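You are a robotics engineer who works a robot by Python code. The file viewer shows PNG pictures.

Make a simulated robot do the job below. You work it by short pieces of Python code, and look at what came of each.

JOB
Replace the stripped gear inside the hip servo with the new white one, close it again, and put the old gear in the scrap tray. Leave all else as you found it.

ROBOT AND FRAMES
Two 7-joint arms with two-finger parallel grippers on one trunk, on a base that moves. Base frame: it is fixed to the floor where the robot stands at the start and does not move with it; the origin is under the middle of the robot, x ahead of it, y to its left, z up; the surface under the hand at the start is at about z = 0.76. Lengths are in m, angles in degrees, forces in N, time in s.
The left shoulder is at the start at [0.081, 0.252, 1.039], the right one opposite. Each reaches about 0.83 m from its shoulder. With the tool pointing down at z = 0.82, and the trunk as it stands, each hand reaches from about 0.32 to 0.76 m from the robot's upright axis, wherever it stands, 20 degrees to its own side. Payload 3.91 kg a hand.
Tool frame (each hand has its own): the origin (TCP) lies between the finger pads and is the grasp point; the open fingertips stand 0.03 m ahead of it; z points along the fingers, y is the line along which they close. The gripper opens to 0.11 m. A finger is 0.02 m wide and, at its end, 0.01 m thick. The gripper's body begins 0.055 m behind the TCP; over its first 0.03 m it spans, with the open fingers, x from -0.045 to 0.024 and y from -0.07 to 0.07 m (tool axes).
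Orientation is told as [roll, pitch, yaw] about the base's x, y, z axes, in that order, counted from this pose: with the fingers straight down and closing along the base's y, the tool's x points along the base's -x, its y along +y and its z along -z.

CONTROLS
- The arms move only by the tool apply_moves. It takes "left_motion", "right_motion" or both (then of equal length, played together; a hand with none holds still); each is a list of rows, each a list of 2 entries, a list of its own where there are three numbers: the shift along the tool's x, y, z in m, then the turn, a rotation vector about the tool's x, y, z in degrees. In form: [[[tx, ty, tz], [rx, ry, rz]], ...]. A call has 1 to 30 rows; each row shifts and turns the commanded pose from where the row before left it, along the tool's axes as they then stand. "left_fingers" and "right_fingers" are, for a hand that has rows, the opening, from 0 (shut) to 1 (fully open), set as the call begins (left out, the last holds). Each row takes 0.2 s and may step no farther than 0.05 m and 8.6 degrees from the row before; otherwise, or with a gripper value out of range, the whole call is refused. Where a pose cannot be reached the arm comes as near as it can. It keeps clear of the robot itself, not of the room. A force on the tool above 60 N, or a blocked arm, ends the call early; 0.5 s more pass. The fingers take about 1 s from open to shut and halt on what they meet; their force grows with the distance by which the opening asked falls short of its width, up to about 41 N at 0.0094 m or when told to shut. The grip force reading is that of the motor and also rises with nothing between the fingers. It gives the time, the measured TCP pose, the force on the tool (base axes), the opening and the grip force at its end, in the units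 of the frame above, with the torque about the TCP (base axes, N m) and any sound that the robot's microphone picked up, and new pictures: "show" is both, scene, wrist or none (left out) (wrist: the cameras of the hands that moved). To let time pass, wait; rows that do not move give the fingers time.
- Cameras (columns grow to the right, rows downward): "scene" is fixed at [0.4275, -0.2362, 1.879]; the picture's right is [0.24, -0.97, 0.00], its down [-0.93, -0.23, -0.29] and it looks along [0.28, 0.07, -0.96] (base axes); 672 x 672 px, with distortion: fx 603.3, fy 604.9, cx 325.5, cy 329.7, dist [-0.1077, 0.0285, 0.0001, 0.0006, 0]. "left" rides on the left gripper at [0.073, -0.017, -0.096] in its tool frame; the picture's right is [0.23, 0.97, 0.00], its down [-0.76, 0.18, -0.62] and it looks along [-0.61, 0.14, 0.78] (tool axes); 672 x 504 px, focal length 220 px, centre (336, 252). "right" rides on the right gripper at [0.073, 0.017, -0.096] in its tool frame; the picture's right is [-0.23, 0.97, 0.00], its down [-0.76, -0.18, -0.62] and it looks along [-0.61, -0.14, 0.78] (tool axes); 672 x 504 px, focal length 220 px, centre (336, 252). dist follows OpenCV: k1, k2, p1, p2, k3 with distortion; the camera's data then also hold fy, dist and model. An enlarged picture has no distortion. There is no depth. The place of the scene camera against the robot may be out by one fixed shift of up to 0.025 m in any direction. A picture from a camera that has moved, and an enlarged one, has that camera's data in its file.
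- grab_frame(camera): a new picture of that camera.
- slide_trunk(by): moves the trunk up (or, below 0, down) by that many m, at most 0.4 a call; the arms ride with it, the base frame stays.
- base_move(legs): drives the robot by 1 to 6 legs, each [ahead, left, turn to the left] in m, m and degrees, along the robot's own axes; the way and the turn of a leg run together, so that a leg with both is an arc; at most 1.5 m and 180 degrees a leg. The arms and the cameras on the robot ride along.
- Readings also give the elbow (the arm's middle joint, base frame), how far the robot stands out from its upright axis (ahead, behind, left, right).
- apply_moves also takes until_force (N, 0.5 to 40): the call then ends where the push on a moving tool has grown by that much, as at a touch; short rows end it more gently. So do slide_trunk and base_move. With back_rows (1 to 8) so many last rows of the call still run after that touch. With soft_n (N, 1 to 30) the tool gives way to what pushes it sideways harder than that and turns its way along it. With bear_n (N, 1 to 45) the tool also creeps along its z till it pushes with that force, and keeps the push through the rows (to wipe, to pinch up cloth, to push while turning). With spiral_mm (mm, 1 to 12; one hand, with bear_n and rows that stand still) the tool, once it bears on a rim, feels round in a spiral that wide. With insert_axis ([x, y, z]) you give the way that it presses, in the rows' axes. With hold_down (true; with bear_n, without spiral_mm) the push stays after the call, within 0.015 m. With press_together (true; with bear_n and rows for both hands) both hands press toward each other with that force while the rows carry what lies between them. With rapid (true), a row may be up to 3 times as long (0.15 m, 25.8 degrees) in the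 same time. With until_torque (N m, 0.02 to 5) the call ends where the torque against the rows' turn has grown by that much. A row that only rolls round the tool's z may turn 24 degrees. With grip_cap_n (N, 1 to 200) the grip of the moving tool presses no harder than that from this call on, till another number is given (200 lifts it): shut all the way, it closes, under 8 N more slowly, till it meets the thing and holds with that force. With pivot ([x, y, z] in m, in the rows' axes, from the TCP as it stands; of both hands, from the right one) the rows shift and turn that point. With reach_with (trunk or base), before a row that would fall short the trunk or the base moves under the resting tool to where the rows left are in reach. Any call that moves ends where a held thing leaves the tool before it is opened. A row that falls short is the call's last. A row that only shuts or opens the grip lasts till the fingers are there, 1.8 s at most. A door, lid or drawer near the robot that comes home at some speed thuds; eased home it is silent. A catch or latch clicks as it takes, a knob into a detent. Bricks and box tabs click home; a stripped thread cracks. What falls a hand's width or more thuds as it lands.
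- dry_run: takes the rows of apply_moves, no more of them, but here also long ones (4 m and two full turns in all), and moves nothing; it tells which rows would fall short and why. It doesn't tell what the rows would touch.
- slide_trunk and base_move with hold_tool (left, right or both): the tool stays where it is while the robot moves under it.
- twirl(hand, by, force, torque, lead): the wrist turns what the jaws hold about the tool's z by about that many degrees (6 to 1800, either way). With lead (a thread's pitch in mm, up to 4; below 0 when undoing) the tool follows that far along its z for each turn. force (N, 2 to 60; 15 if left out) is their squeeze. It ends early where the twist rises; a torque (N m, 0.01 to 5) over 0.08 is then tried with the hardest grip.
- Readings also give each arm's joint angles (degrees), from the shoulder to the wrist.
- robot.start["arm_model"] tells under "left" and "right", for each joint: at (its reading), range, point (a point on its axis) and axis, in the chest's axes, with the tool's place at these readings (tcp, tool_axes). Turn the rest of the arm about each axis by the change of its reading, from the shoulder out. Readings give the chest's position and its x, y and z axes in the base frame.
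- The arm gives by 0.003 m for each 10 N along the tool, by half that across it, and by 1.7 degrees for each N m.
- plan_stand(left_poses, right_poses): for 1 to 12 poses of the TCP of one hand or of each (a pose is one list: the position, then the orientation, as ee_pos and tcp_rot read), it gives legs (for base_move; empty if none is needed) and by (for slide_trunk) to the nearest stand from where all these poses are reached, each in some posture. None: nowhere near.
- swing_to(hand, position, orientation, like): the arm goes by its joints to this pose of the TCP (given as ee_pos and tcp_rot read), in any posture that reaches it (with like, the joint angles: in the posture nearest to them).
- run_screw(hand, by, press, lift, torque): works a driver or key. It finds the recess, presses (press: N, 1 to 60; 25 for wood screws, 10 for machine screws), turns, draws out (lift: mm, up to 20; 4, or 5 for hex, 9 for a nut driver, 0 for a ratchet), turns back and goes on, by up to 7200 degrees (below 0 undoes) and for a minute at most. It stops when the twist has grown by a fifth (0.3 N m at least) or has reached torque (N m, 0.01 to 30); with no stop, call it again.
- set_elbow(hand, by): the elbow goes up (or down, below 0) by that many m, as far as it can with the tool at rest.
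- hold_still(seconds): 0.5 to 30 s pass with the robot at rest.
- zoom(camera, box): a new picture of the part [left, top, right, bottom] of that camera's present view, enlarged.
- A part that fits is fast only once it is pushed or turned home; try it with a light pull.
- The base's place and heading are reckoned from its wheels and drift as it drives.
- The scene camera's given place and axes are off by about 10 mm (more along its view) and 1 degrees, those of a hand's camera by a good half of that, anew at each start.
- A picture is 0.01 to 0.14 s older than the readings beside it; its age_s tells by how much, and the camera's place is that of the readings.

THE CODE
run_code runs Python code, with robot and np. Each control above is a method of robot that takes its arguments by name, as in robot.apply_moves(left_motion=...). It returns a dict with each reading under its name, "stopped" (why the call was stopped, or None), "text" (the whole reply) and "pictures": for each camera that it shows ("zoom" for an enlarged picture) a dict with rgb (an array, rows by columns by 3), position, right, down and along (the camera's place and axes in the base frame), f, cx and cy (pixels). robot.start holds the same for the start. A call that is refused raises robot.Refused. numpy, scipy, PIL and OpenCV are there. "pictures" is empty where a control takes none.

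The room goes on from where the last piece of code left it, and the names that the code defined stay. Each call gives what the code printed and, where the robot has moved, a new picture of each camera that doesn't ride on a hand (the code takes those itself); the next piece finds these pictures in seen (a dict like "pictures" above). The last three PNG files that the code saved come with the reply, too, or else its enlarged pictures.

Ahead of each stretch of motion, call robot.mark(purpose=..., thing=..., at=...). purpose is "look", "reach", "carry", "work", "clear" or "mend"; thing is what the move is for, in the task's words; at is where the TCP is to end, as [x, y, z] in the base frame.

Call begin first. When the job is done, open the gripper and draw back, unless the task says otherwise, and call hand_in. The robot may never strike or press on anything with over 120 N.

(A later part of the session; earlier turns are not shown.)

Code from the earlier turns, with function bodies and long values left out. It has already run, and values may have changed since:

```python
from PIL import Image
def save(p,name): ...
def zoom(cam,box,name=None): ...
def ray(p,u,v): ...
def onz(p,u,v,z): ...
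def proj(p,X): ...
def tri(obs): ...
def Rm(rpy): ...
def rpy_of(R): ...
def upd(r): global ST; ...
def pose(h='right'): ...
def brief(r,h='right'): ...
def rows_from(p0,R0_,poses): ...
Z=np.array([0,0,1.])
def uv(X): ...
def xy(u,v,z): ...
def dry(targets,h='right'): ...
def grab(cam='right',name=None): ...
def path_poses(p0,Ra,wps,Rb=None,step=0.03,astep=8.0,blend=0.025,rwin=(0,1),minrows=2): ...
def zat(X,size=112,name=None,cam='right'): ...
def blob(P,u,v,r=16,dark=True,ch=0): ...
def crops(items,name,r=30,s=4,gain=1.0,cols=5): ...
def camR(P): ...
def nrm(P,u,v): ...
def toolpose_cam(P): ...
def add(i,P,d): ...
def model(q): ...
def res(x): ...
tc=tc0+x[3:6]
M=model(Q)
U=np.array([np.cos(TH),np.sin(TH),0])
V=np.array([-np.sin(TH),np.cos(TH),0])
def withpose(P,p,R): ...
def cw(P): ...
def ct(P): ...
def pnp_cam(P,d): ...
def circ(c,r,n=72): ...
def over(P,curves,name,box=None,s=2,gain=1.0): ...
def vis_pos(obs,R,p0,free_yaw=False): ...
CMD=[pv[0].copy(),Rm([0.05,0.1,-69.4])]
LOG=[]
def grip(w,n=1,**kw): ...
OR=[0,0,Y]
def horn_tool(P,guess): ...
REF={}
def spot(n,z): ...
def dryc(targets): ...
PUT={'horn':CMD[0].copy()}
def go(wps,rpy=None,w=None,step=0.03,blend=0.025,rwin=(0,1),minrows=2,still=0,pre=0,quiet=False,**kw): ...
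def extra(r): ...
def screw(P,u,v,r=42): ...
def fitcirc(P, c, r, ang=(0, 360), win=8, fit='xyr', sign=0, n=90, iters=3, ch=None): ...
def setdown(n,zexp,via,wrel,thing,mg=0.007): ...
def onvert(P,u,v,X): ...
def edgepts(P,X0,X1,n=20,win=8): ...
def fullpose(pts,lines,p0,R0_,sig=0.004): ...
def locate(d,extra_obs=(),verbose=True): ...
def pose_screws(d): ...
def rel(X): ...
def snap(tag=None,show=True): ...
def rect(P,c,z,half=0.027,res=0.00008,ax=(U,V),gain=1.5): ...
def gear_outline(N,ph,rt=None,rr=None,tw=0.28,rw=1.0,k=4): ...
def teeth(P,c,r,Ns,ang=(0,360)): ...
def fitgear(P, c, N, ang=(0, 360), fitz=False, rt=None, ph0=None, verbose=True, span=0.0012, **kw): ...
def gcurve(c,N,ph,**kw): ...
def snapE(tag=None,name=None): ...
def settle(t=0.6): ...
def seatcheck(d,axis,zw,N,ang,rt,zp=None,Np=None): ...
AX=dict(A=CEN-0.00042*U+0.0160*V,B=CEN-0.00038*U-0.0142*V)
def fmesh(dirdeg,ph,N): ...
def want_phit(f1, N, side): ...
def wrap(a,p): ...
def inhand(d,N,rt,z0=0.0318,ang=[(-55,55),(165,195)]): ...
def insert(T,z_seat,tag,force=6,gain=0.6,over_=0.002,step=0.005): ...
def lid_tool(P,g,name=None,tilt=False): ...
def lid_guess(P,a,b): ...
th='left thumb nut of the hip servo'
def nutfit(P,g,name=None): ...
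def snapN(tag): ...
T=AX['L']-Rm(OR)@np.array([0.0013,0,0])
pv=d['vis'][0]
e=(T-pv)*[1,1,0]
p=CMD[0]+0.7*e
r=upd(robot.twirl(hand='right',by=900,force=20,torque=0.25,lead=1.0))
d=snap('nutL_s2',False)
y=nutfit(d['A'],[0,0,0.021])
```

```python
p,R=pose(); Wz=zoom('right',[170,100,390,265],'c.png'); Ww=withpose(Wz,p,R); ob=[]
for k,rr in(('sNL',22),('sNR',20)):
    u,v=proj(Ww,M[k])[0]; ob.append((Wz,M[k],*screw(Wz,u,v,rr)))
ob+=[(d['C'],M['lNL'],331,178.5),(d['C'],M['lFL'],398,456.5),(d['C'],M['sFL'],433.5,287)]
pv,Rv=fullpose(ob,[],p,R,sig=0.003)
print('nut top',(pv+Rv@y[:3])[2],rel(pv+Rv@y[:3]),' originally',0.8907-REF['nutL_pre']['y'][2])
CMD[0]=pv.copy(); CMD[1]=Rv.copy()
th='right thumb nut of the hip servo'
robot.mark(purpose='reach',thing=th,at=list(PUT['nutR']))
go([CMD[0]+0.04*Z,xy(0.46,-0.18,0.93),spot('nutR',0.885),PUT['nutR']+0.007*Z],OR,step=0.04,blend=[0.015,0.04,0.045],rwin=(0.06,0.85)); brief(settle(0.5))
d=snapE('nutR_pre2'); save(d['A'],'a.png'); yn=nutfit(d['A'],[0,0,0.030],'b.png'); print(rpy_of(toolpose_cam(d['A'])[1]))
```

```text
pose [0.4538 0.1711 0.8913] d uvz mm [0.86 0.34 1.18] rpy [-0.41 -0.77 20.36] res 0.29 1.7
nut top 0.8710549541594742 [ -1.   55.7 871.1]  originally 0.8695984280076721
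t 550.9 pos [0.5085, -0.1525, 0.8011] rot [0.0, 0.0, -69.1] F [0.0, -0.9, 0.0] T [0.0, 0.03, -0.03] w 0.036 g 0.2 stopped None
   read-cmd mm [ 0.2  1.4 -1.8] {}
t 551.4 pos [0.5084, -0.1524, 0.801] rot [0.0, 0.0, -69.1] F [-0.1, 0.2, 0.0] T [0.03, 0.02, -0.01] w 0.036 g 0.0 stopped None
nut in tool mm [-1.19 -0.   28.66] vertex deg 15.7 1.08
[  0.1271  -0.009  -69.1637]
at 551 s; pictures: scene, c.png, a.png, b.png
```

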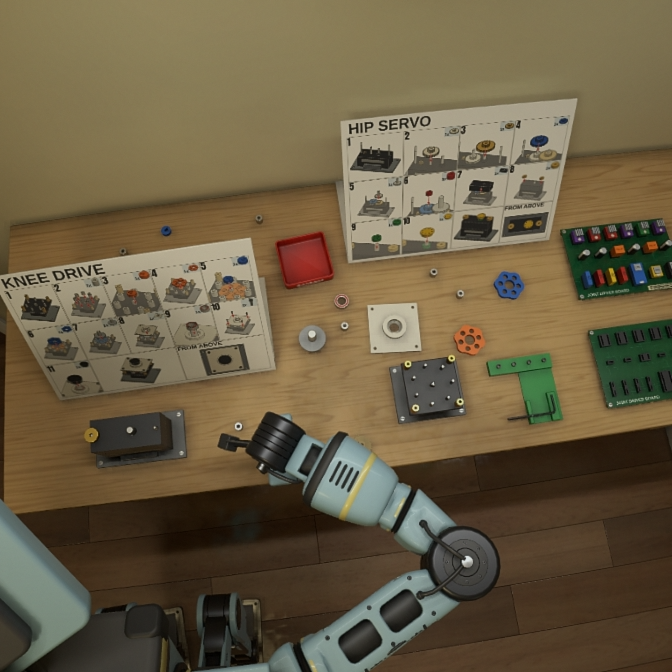

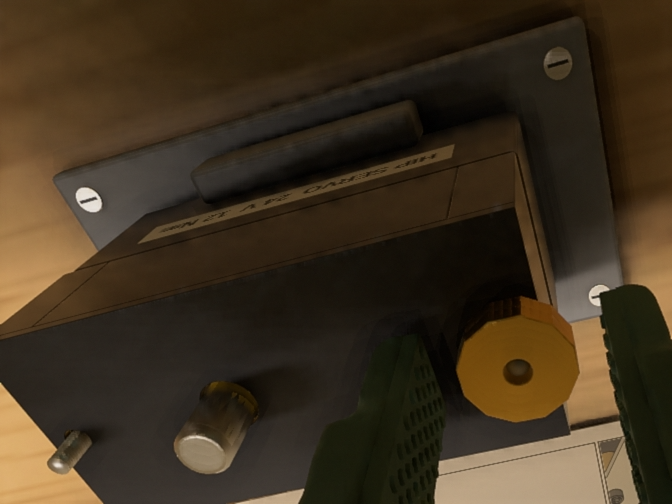

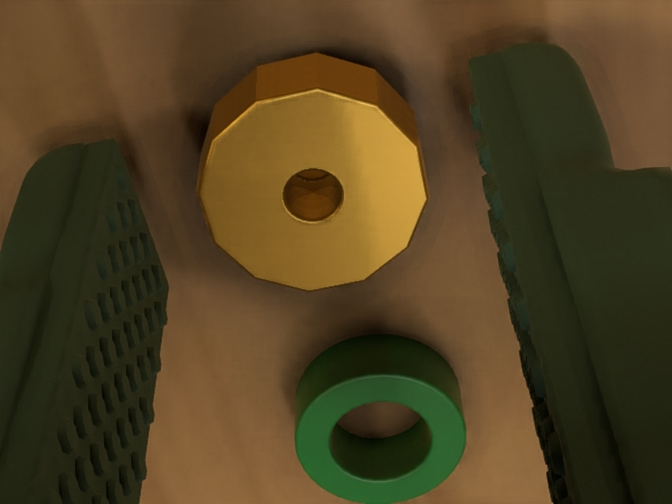

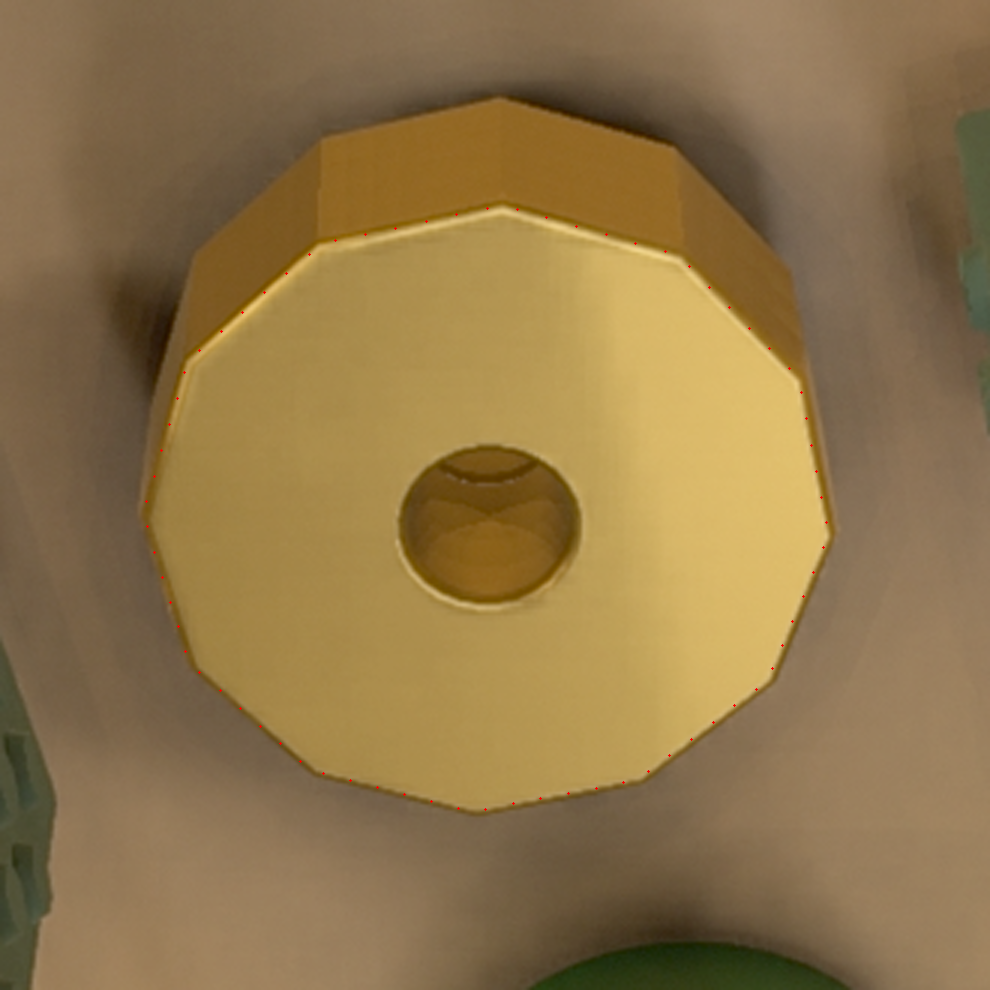

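```python
tgt=CMD[0]+CMD[1]@((yn[:3]-[0,0,0.0218])*[0.7,0.7,1])
go([tgt],step=0.005,still=1)
grip(0.0,grip_cap_n=25)
d=snapE('nutR_on2'); yh=nutfit(d['A'],[0,0,0.0218],'c.png'); yhx=tc+(yh[:3]-tc)*(0.0218-tc[2])/(yh[2]-tc[2]); print(yhx)
T=AX['R']-Rm(OR)@(yhx*[1,1,0])
robot.mark(purpose='carry',thing=th,at=list(T+0.896*Z))
go([tgt*[1,1,0]+0.92*Z,T+0.932*Z,T+0.9075*Z],OR,step=0.035,blend=[0.045,0.015]); brief(settle(0.8))
d=snapE('nutR_hover'); yh=nutfit(d['A'],[0,0,0.0218]); save(d['A'],'a.png'); grab('right','b.png')
```

```text
t 552.0 pos [0.5087, -0.1558, 0.7953] rot [-0.1, 0.0, -69.1] F [-0.1, -0.5, -0.1] T [0.0, 0.01, 0.02] w 0.036 g 0.0 stopped None
   read-cmd mm [ 0.1 -1.2 -0.7] {}
t 553.0 pos [0.5087, -0.1557, 0.7953] rot [-0.1, 0.0, -69.1] F [0.2, -0.5, -0.6] T [-0.04, 0.0, -0.01] w 0.0229 g 23.2 stopped None
   read-cmd mm [ 0.1 -1.1 -0.7] {'right_mean force': [-0.17, 0.02, -0.28]}
nut in tool mm [-0.15 -0.07 23.17] vertex deg 14.7 0.94
[0.0006 0.0001 0.0218]
t 556.3 pos [0.4935, 0.0661, 0.9083] rot [0.0, 0.0, -69.1] F [0.6, 0.2, -0.1] T [0.0, 0.02, 0.03] w 0.0229 g 22.2 stopped None
   read-cmd mm [ 0.5 -0.9  0.8] {}
t 557.1 pos [0.4947, 0.0668, 0.908] rot [-0.1, 0.0, -69.1] F [-0.7, 0.2, 0.0] T [0.0, 0.01, 0.0] w 0.0229 g 22.6 stopped None
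nut in tool mm [ 0.    0.06 22.45] vertex deg 14.9 0.86
at 557 s; pictures: scene, c.png, a.png, b.png
```

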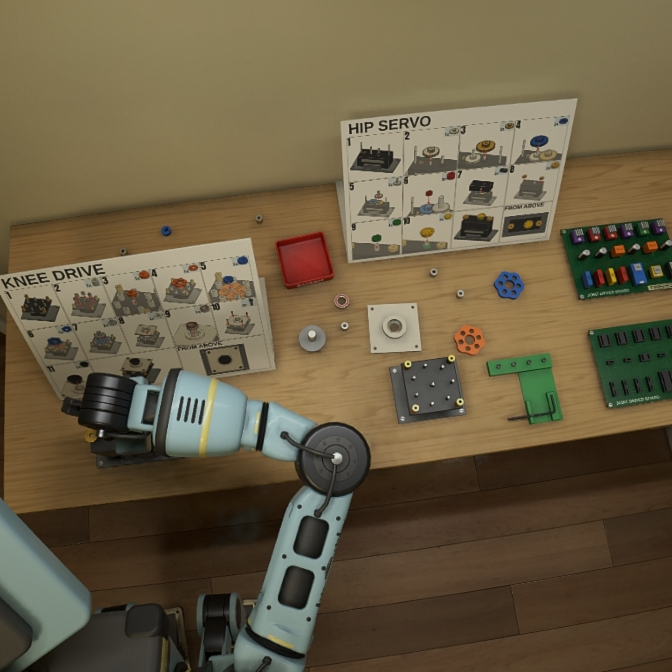

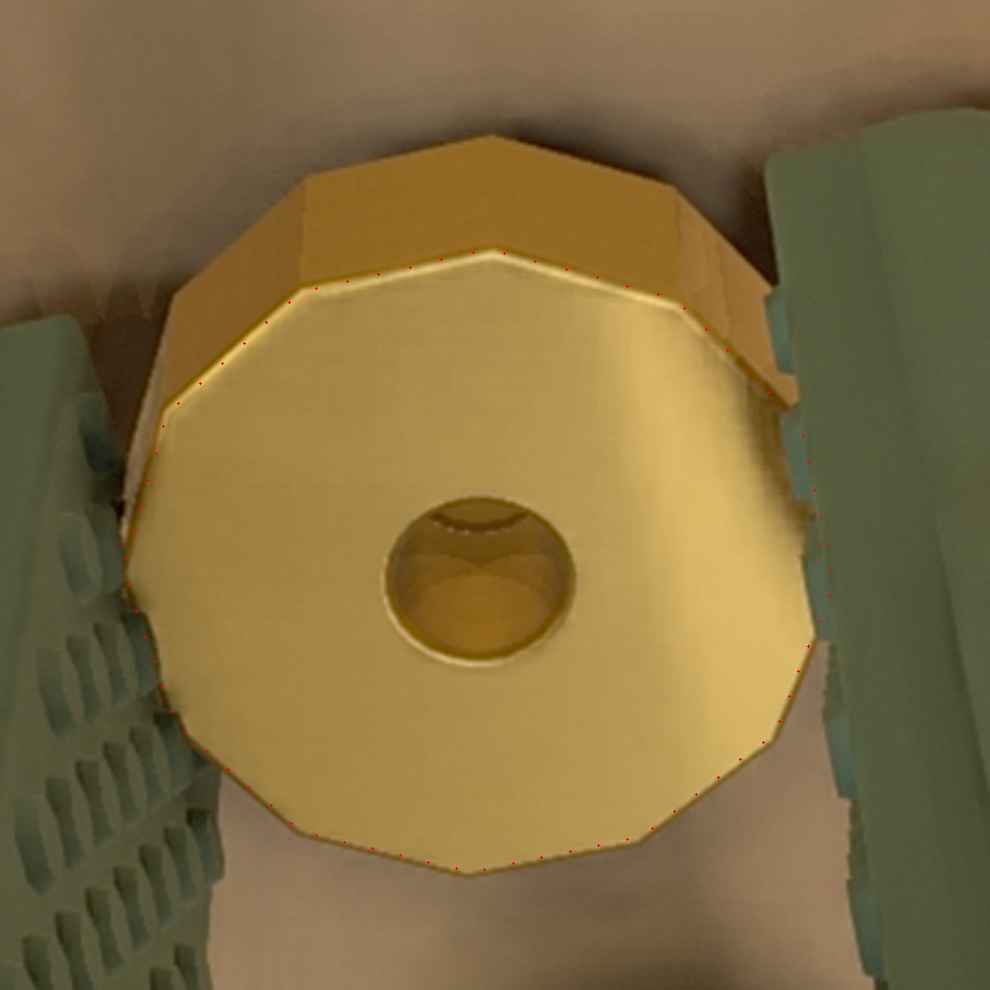

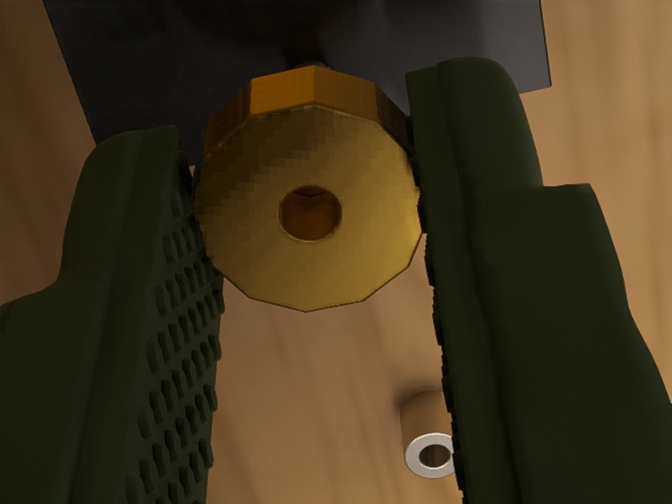

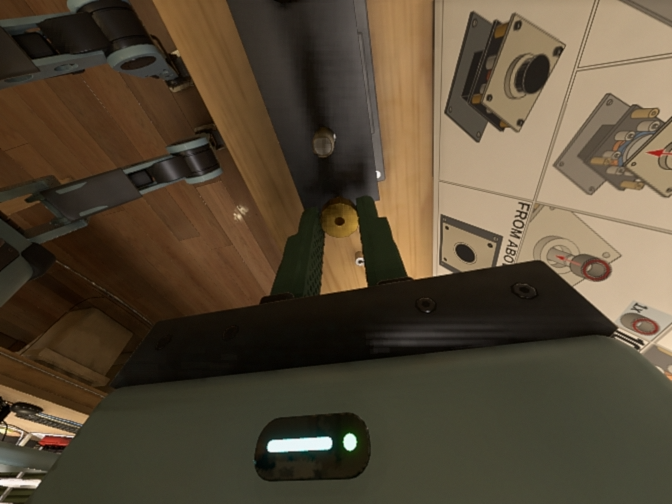

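```python
def pose_lid(tag,off=-0.0002*U-0.0002*V):
    d=REF[tag]; p,R=d['cmd']; L={k:M[k]+off for k in('lNL','lNR','lFL','lFR')}
    for win in (12,5):
        Cw=withpose(d['C'],p,R); Aw=withpose(d['A'],p,R); Ew=withpose(d['E'],p,R)
        lines=[(d['C'],L['lNL'],L['lNR'],edgepts(Cw,L['lNR']+0.012*V,L['lNR']+0.08*V,30,win//2+1)),(d['C'],L['lFL'],L['lFR'],edgepts(Cw,L['lFR']+0.012*V,L['lFR']+0.08*V,30,win//2)),
               (d['A'],L['lFR'],L['lNR'],edgepts(Aw,L['lFR']-0.001*U,L['lFR']-0.005*U,8,win*2))]
        p,R=fullpose([],lines,p,d['cmd'][1],sig=0.0007)
    return p,R
pv,Rv=pose_lid('nutR_hover')
Cw=withpose(d['C'],pv,Rv); c,_=fitcirc(Cw,AX['B']+0.8755*Z,0.0045,win=5); print(rel(c))
over(withpose(d['A'],pv,Rv),[np.linspace(M['lFR'],M['lNR'],60),np.linspace(M['lFR'],M['lFL'],120),np.linspace(M['lNR'],M['lNL'],120),circ(AX['R']+0.8562*Z,0.0035,30)],'a.png',s=1.6,gain=1.6)
over(Cw,[np.linspace(M['lFR'],M['lFL'],120),np.linspace(M['lNR'],M['lNL'],120),circ(c,0.0045,30),circ(AX['B']+0.8562*Z,0.0065,30)],'b.png',s=1.6,gain=1.6)
T=AX['R']-Rm(OR)@np.array([0.0001,0,0]); e=(T-pv)*[1,1,0]; print(uv(e)*1e3)
```

```text
pose [0.4927 0.066  0.9067] d uvz mm [-0.67 -0.83 -0.8 ] rpy [ -0.    -0.   -69.11] res 0.09 13.3
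pose [0.4927 0.0661 0.9067] d uvz mm [0.02 0.1  0.04] rpy [ -0.    -0.   -69.11] res 0.09 7.1
circle mm [478.26 106.09 875.5 ] r 4.55 med res mm 0.054
[ -0.3 -13.9 875.5]
[ 0.7485  1.2558 -0.    ]
at 557 s; pictures: a.png, b.png
```

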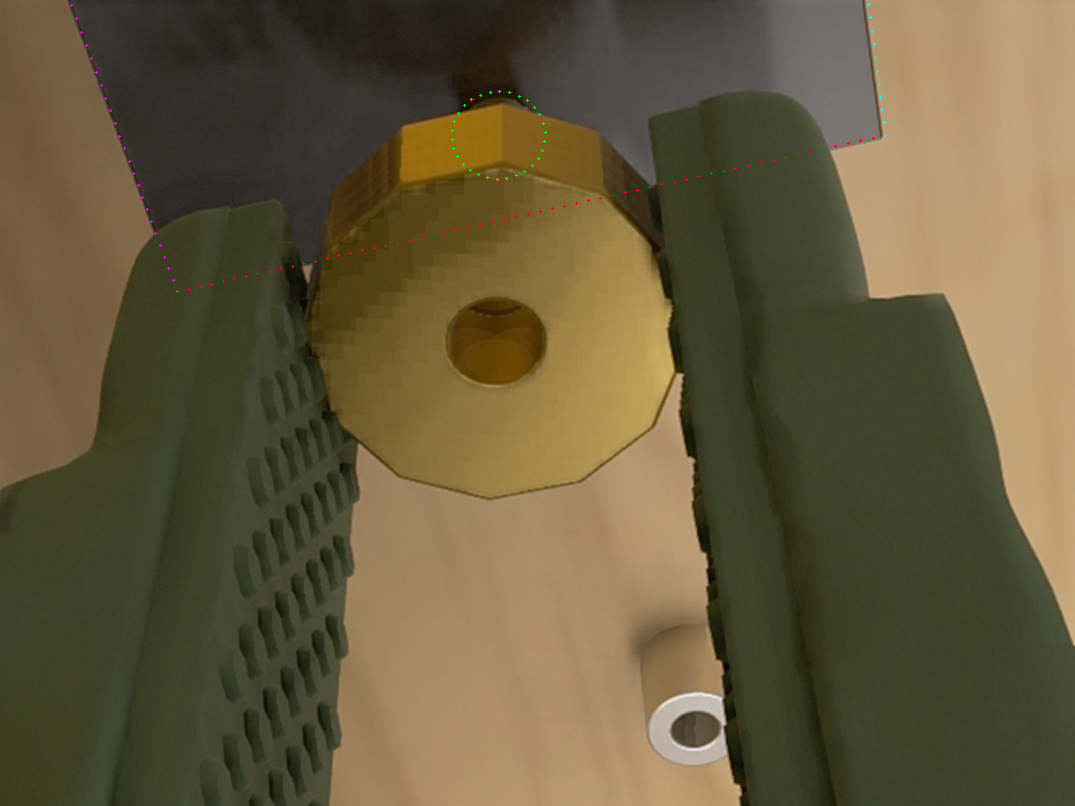

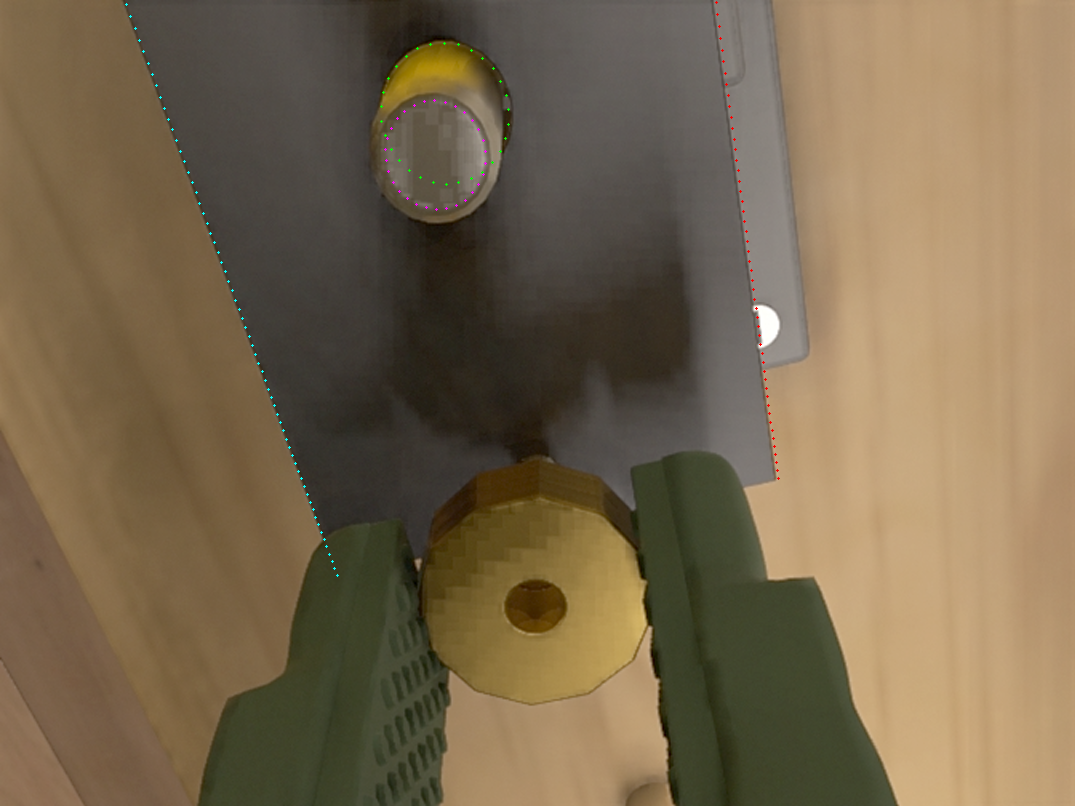

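```python
p=CMD[0]+0.7*e
r=go([p-0.002*Z,p*[1,1,0]+0.891*Z],step=0.004,blend=0.001,until_force=5)
d=snapE('nutR_in'); pv,Rv=pose_lid('nutR_in'); yh=nutfit(d['A'],[0.0,0,0.0224]); top=pv[2]-0.0224; print('nut top',top); save(d['A'],'c.png')
if r['stopped'] and top<0.8755:
    robot.mark(purpose='work',thing=th,at=list(CMD[0]-0.004*Z))
    for i in range(3):
        r=upd(robot.twirl(hand='right',by=1800 if i==0 else 900,force=20,torque=0.25,lead=1.0)); brief(r); print(extra(r))
        if r['stopped'] or i==1: break
    d=snap('nutR_s2',False); save(d['A'],'a.png'); grab('right','b.png'); y=nutfit(d['A'],[0,0,0.021]); print('top',r['right_ee_pos'][2]-y[2],toolpose_cam(d['A'])[0][2]-y[2]); print(r['right_joint angles'])
```

```text
t 558.9 pos [0.4938, 0.0681, 0.8938] rot [0.0, 0.0, -69.1] F [0.5, 0.9, 1.0] T [0.02, -0.03, 0.0] w 0.0229 g 23.1 stopped stopped in row 6 (right hand): the force on the tool changed by as much as was asked; the commanded pose now lies on the row's line, as far along as the tool got
   read-cmd mm [0.6 0.1 0. ] {}
pose [0.4926 0.0688 0.8945] d uvz mm [-0.28  0.92  0.68] rpy [  0.    -0.   -69.12] res 0.15 13.3
pose [0.4928 0.0684 0.8945] d uvz mm [ 0.   -0.39  0.02] rpy [  0.    -0.   -69.12] res 0.16 8.7
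nut in tool mm [ 0.13 -0.18 22.56] vertex deg 14.8 0.84
nut top 0.8721039513920438
t 624.0 pos [0.4938, 0.0668, 0.891] rot [-0.6, 0.4, 130.4] F [-0.3, -0.3, 0.5] T [-0.01, 0.02, 0.01] w 0.036 g 0.0 stopped None
{'right_mean force': [0.1, 0.01, 0.15], 'fingers rolled': 1240.0, 'strokes': 8}
t 661.0 pos [0.4939, 0.067, 0.8905] rot [0.1, 0.0, -39.1] F [0.2, 0.7, -0.2] T [0.02, 0.03, 0.01] w 0.0368 g 0.1 stopped the twist at the wrist rose to the torque asked for
{'right_mean force': [0.05, -0.03, 0.11], 'fingers rolled': 208.0, 'strokes': 5}
nut in tool mm [ 1.36  0.3  20.64] vertex deg 12.8 1.0
top 0.8698634438198645 0.8706918153591521
[111.4, 28.9, -67.6, 107.1, -96.0, 108.6, -44.9]
at 661 s; pictures: scene, c.png, a.png, b.png
```

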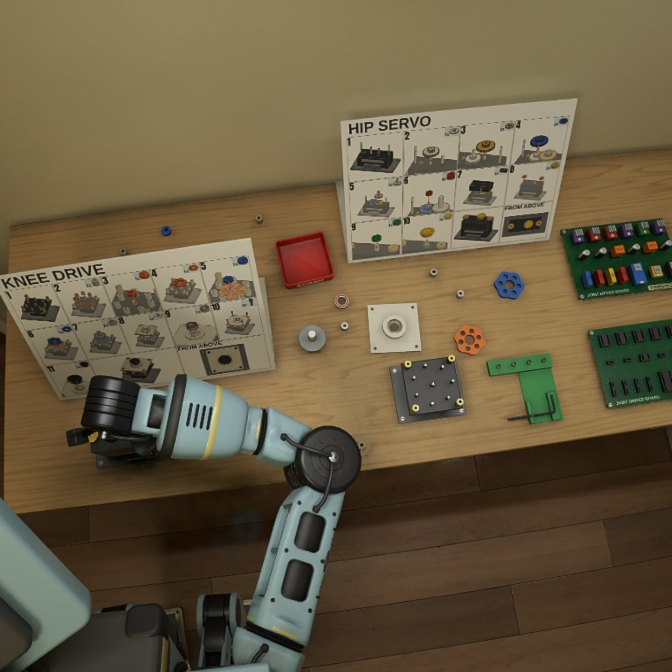

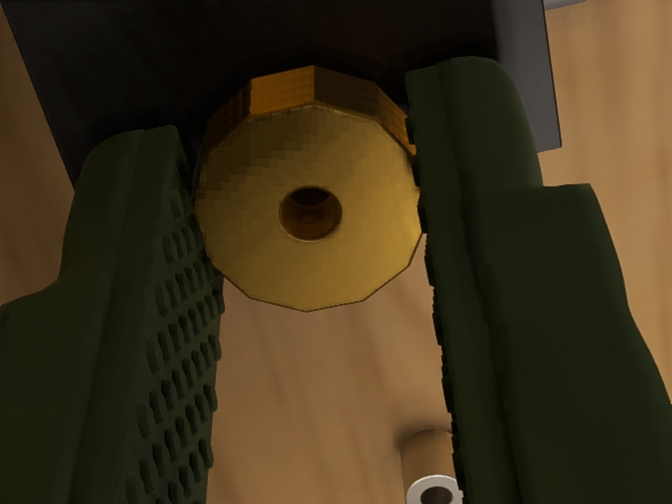

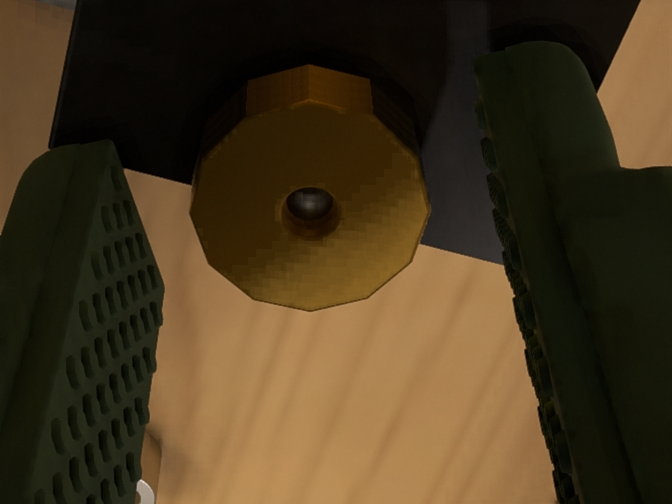

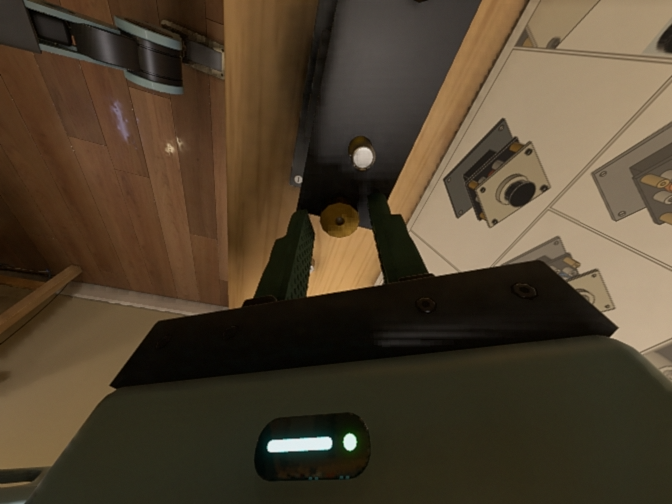

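```python
p,R=pose(); pc,Rcam=toolpose_cam(d['A']); print(p,pc,rpy_of(R),rpy_of(Rcam))
pn=AX['R']+0.869*Z-R@np.array([0.0008,0.0001,0.0216]); print(pn)
CMD[0]=(p+pn)/2; CMD[1]=R.copy()
th='green spacer of the hip servo'
robot.mark(purpose='reach',thing=th,at=list(PUT['green']))
go([CMD[0]+0.035*Z,xy(0.46,-0.21,0.925),spot('green',0.885),PUT['green']+0.008*Z],OR,step=0.04,blend=[0.015,0.04,0.045],rwin=(0.08,0.85)); brief(settle(0.5))
d=snapE('green_pre2'); save(d['A'],'a.png')
c0,r0=fitcirc(ct(REF['green_rel']['A']),[0.0006,0,0.0241],0.0064,win=8,sign=1); c0o,r0o=fitcirc(ct(REF['green_rel']['A']),[0.0006,0,0.0241],0.0109,win=6,sign=-1,ch=[-.3,1,0])
At=ct(d['A']); cg,rg=fitcirc(At,[0,0,0.032],r0o,win=18,iters=4,fit='xy',sign=-1,ch=[-.3,1,0]); cg,rg=fitcirc(At,cg,r0o,win=4,fit='xyz',sign=-1,ch=[-.3,1,0]); ci,ri=fitcirc(At,cg,r0,win=5,fit='xyz',sign=1)
over(At,[circ(cg,rg),circ(ci,ri)],'b.png',box=(150,20,480,350),s=3,gain=1.6)
```

```text
[0.4939 0.067  0.8905] [0.4925 0.067  0.8913] [  0.1   0.  -39.1] [  0.1313  -0.0526 -39.0234]
[0.4934 0.067  0.8906]
t 664.0 pos [0.5221, -0.1893, 0.7996] rot [0.1, 0.1, -69.3] F [0.3, 0.2, -0.1] T [-0.01, 0.05, 0.04] w 0.0368 g 0.1 stopped None
   read-cmd mm [-0.4  1.9 -0.7] {}
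t 664.5 pos [0.5219, -0.1891, 0.8] rot [0.1, 0.2, -69.2] F [-0.1, -0.9, -0.6] T [0.0, -0.01, 0.01] w 0.0368 g 0.1 stopped None
circle mm [ 0.6   0.07 24.1 ] r 6.72 med res mm 0.035
circle mm [ 0.71  0.03 24.1 ] r 10.76 med res mm 0.027
circle mm [-1.45 -0.53 32.  ] r 10.76 med res mm 0.037
circle mm [-1.36 -0.51 31.81] r 10.76 med res mm 0.028
circle mm [-1.27 -0.45 31.47] r 6.72 med res mm 0.027
at 665 s; pictures: scene, a.png, b.png
```

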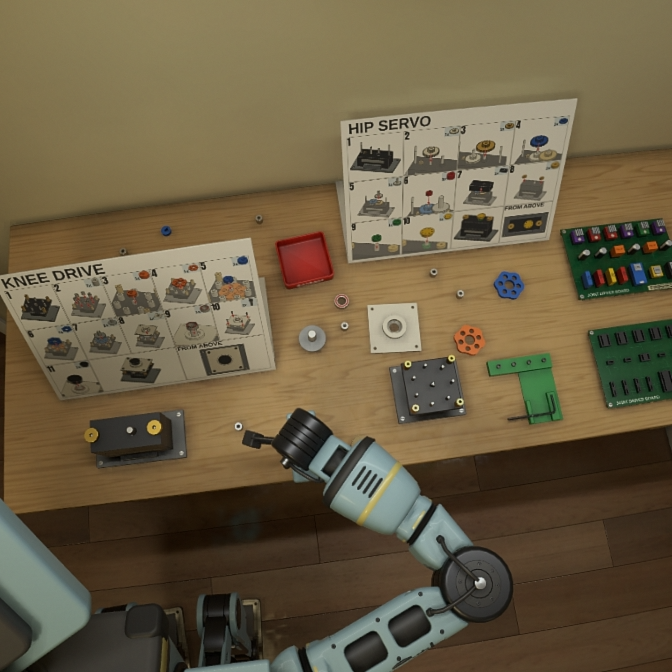

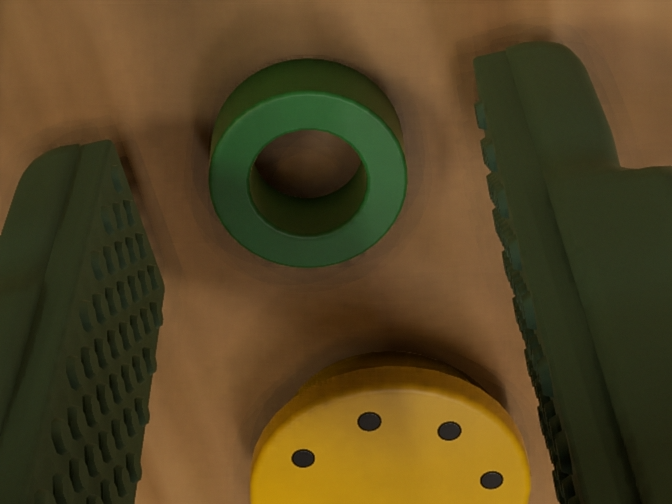

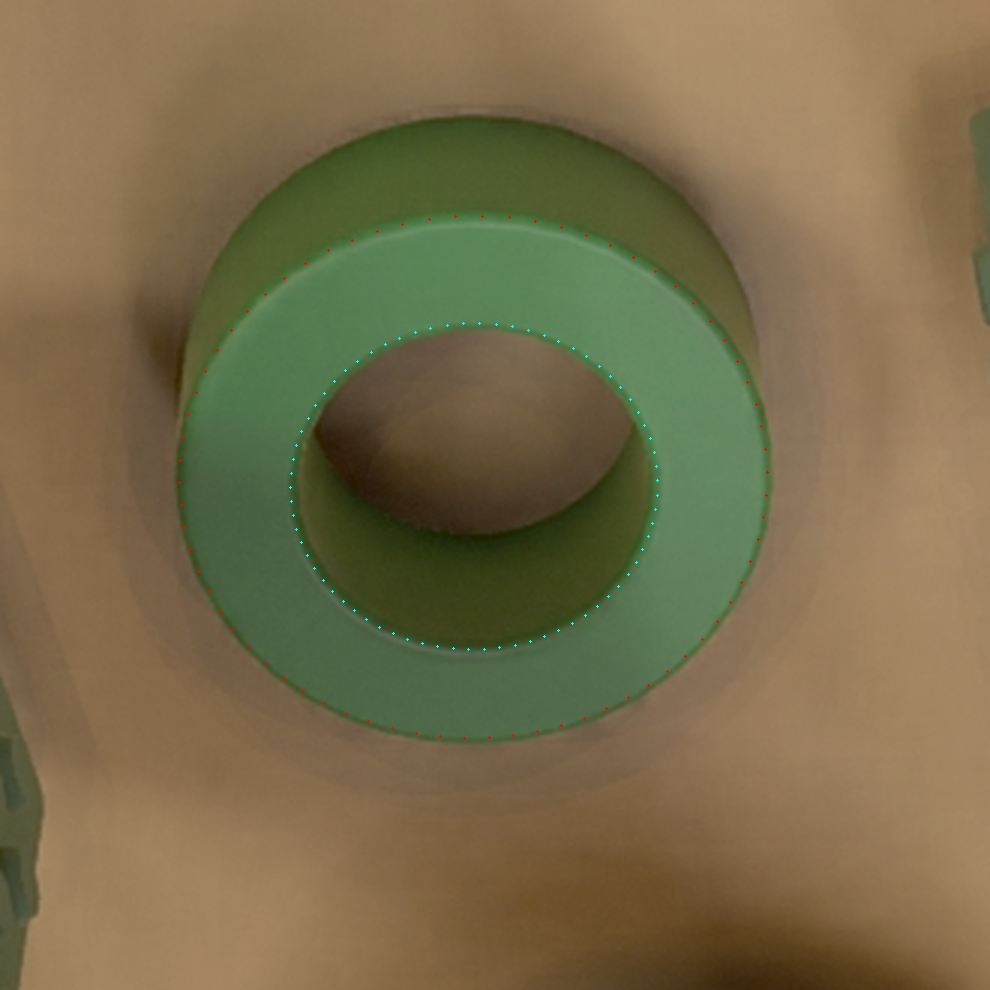

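```python
tgt=CMD[0]+CMD[1]@((cg-[0.0005,0,0.0241])*[0.7,0.7,1])
go([tgt],step=0.005,still=1)
grip(0.0,grip_cap_n=25)
d=snapE('green_on2'); gh,_=fitcirc(ct(d['A']),[0.0003,0,0.0241],r0,win=10,fit='xyz',sign=1); gh,_=fitcirc(ct(d['A']),[0.0003,0,0.0241],r0,win=10,fit='xy',sign=1); save(d['A'],'c.png')
T=AX['B']-Rm(OR)@((gh-[0.00055,0,0])*[1,1,0])
robot.mark(purpose='carry',thing=th,at=list(T+0.89*Z))
go([tgt*[1,1,0]+0.92*Z,T+0.938*Z,T+0.915*Z],OR,step=0.035,blend=[0.045,0.015]); brief(settle(0.8))
d=snapE('green_hover'); save(d['A'],'a.png'); save(d['B'],'b.png'); fitcirc(ct(d['A']),gh,r0,win=6,fit='xy')
```

```text
t 665.4 pos [0.5221, -0.1912, 0.7933] rot [0.1, 0.2, -69.2] F [0.2, 0.3, 0.6] T [-0.01, -0.01, 0.0] w 0.0368 g 0.2 stopped None
   read-cmd mm [-0.6  1.4  0.7] {}
t 666.7 pos [0.522, -0.1911, 0.7934] rot [0.1, -0.2, -69.3] F [0.6, 0.2, 0.5] T [0.05, -0.03, 0.0] w 0.0209 g 23.4 stopped None
   read-cmd mm [-0.7  1.5  0.8] {'right_mean force': [-0.06, -0.11, 0.01]}
circle mm [ 0.39  0.04 24.63] r 6.72 med res mm 0.019
circle mm [ 0.7   0.11 24.1 ] r 6.72 med res mm 0.03
t 670.7 pos [0.4779, 0.1072, 0.9167] rot [0.2, -0.1, -69.3] F [-0.3, 0.0, -0.4] T [-0.04, 0.0, -0.05] w 0.0209 g 24.3 stopped None
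   read-cmd mm [-0.3  1.7  1.7] {}
t 671.5 pos [0.4778, 0.107, 0.9169] rot [0.1, -0.1, -69.3] F [1.2, 0.3, 0.1] T [0.02, 0.0, 0.01] w 0.0209 g 24.6 stopped None
pose [0.4786 0.1067 0.9169] d uvz mm [0.73 0.99 1.9 ] rpy [ -0.    -0.   -69.16] res 0.29 1.4
circle mm [ 0.5   0.09 24.1 ] r 6.72 med res mm 0.08
at 672 s; pictures: scene, c.png, a.png, b.png
```

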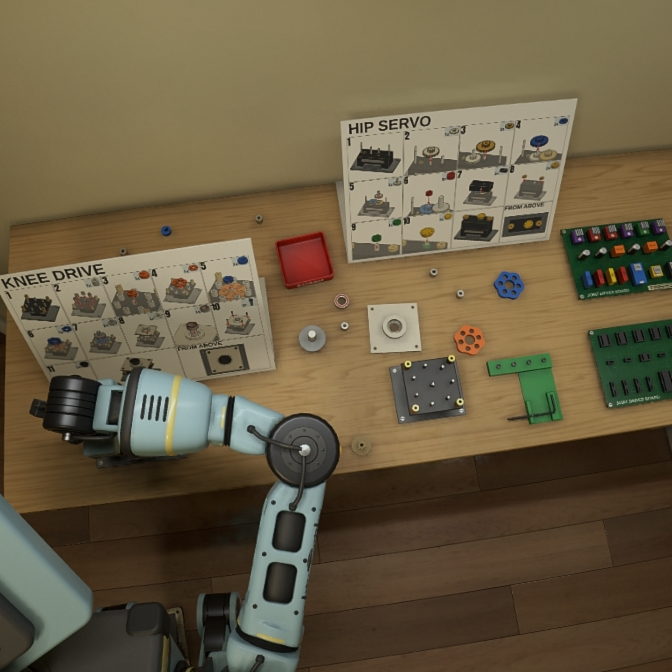

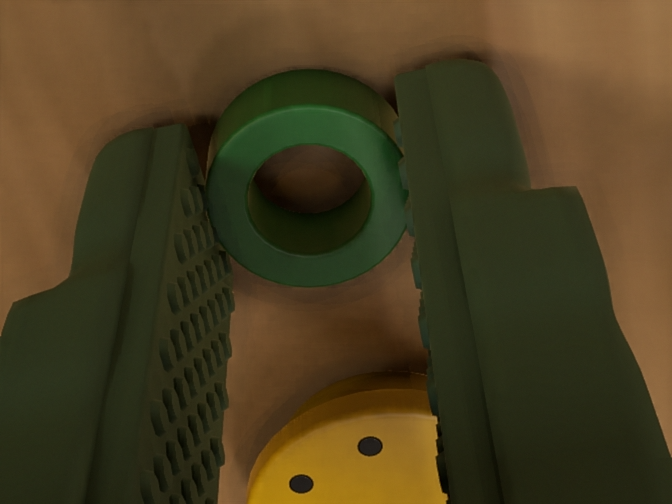

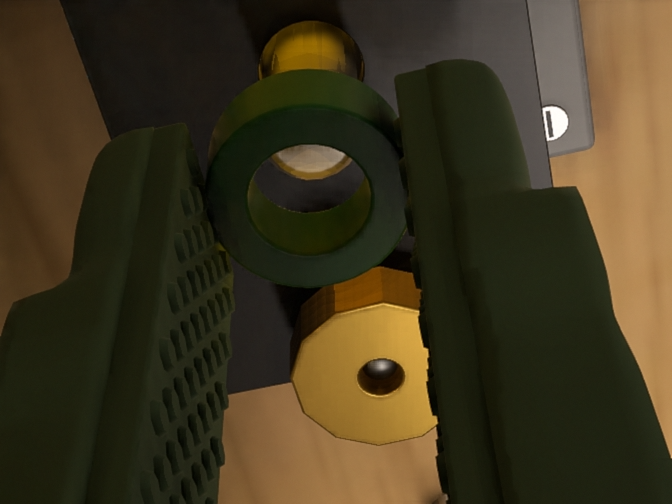

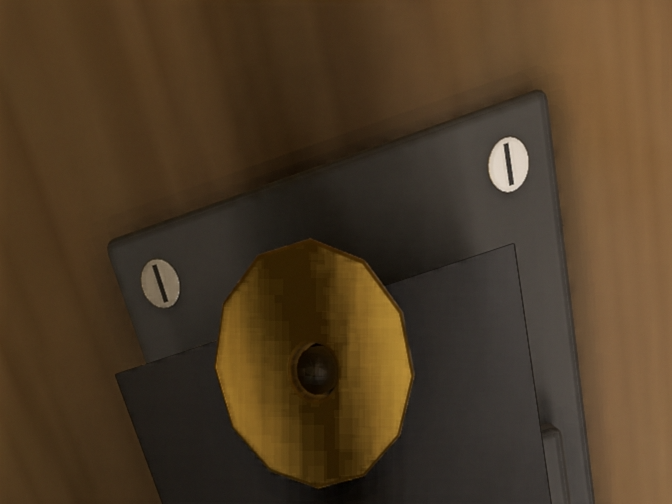

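```python
T=AX['B']+0.0002*U
d=insert(T,0.8899,'green',force=5,gain=0.8,over_=0.0015); save(d['A'],'b.png')
```

```text
xy err mm [-0.42 -0.84 -0.  ]
t 673.5 pos [0.4786, 0.1058, 0.8888] rot [0.2, -0.1, -69.3] F [1.4, -0.4, 5.7] T [-0.08, 0.0, 0.0] w 0.0209 g 23.8 stopped None
   read-cmd mm [0.4 1.  2.3] {}
pose [0.4787 0.1058 0.8895] d uvz mm [0.86 0.71 2.96] rpy [ -0.     0.   -69.16] res 0.26 1.0
height over seat mm -0.45
at 674 s; pictures: scene, a.png, b.png
```

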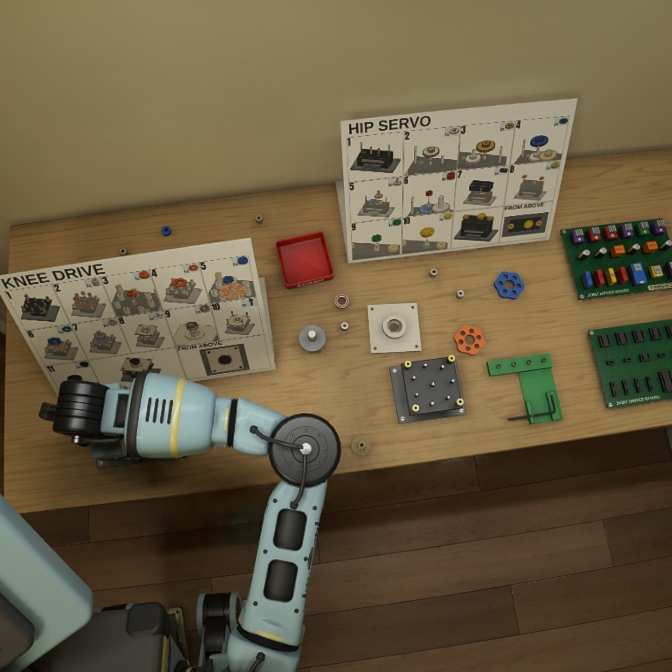

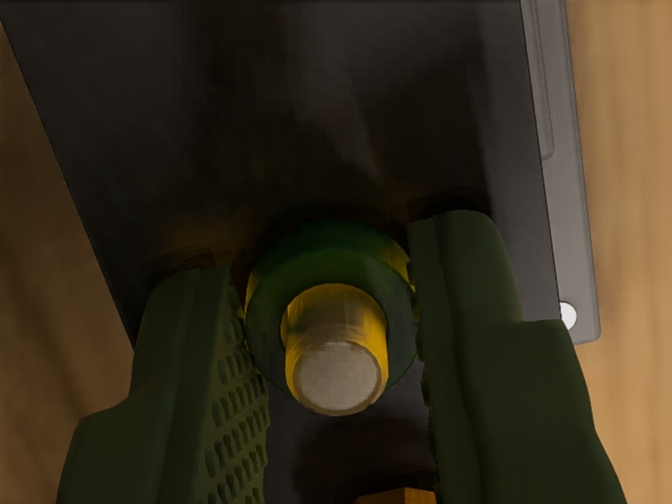

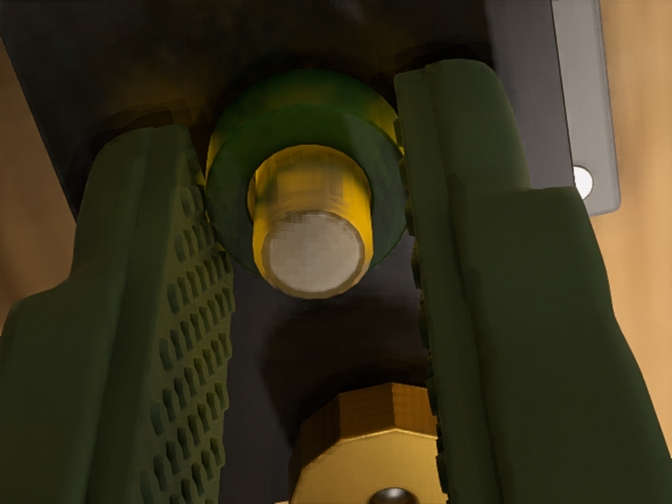

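```python
robot.mark(purpose='clear',thing=th,at=list(CMD[0]+0.04*Z))
grip(0.050)
d=snapE('green_rel2'); 
Image.fromarray(np.hstack([REF['green_on']['A']['rgb'],d['A']['rgb']])).save('c.png')
CMD[0]=CMD[0]+0.0005*U+0.0005*V+0.0012*Z
th='yellow horn of the hip servo'
robot.mark(purpose='reach',thing=th,at=list(PUT['horn']))
go([CMD[0]*[1,1,0]+0.93*Z,xy(0.46,-0.22,0.925),spot('horn',0.885),PUT['horn']+0.008*Z],OR,step=0.04,blend=[0.015,0.04,0.045]); brief(settle(0.5))
d=snapE('horn_pre2'); save(d['A'],'a.png')
def horn_find(P,g):
    Pt=ct(P); a=np.arange(8)*np.pi/4; q=proj(Pt,np.array(g)+0.013*np.stack([np.cos(a),np.sin(a),0*a],1)); return horn_tool(P,q)[0]
hn=horn_find(d['A'],[0.0,0,0.030])
```

```text
t 674.7 pos [0.4786, 0.1057, 0.8888] rot [0.1, -0.1, -69.3] F [-0.1, 0.3, -0.7] T [-0.01, -0.03, 0.0] w 0.0495 g 0.0 stopped None
   read-cmd mm [0.4 0.9 2.3] {'right_mean force': [0.02, -0.41, 0.07]}
pose [0.4785 0.1057 0.8893] d uvz mm [0.68 0.69 2.84] rpy [ -0.     0.   -69.16] res 0.25 1.0
t 678.3 pos [0.5372, -0.2331, 0.8041] rot [0.1, -0.2, -69.3] F [0.0, 0.8, 0.1] T [0.03, -0.02, 0.01] w 0.0495 g 0.1 stopped None
   read-cmd mm [-1.4  0.2  0.1] {}
t 679.0 pos [0.5369, -0.233, 0.8042] rot [0.1, -0.1, -69.3] F [-0.7, 0.4, -0.2] T [0.0, -0.01, -0.01] w 0.0495 g 0.1 stopped None
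horn in tool mm [ 0.24  0.53 32.06] rot [-0.07  0.38 -0.24] res 0.1
at 679 s; pictures: scene, c.png, a.png
```

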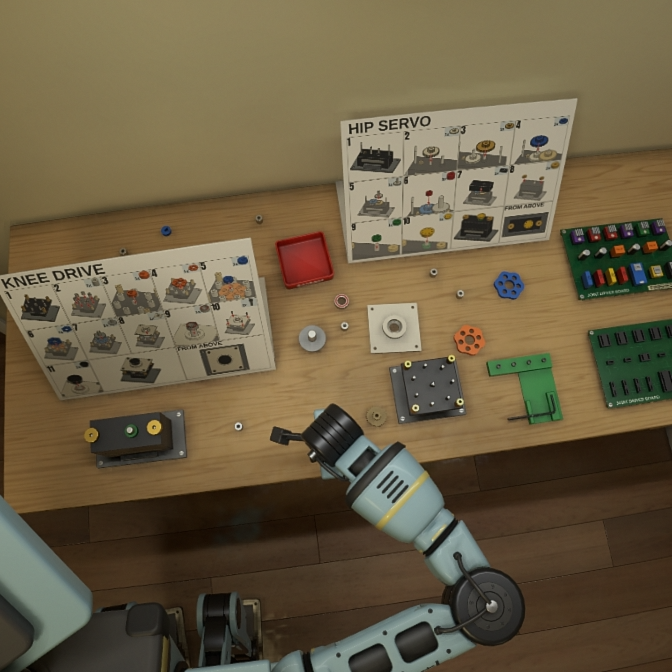

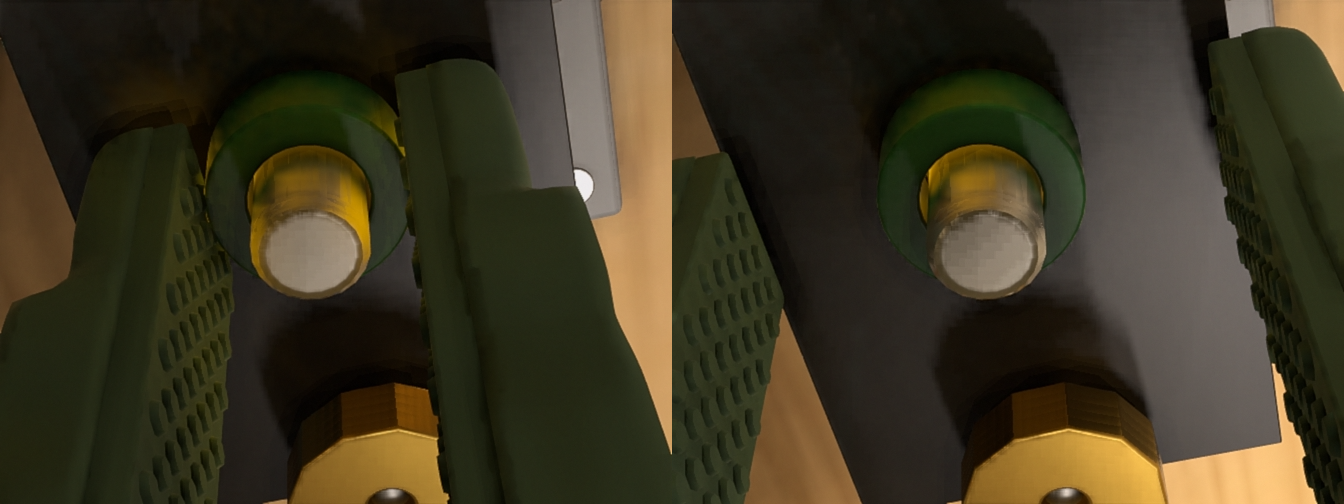

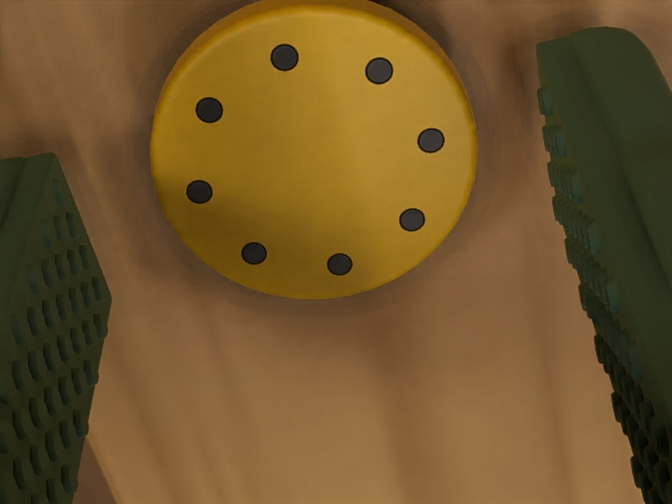

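```python
Sg=zoom('scene',[300,350,440,490],'a.png'); grab('right','b.png')
Sn=grab('scene','c.png')
for (u,v) in ((361,446),(376,417),(332,450)): print(uv(onz(Sn,u,v,0.768)))
print(LOG[-3:])
```

```text
[ 0.425  -0.4521  0.768 ]
[ 0.4742 -0.487   0.768 ]
[ 0.4244 -0.3986  0.768 ]
[(array([0.4782, 0.1055, 0.915 ]), array([  0.    ,   0.    , -69.1077]), [0.4779, 0.1072, 0.9167], [0.2, -0.1, -69.3]), (array([0.4782, 0.1048, 0.8865]), array([  0.    ,   0.    , -69.1077]), [0.4786, 0.1058, 0.8888], [0.2, -0.1, -69.3]), (array([ 0.5386, -0.2333,  0.804 ]), array([  0.    ,   0.    , -69.1077]), [0.5372, -0.2331, 0.8041], [0.1, -0.2, -69.3])]
at 679 s; pictures: a.png, b.png, c.png
```

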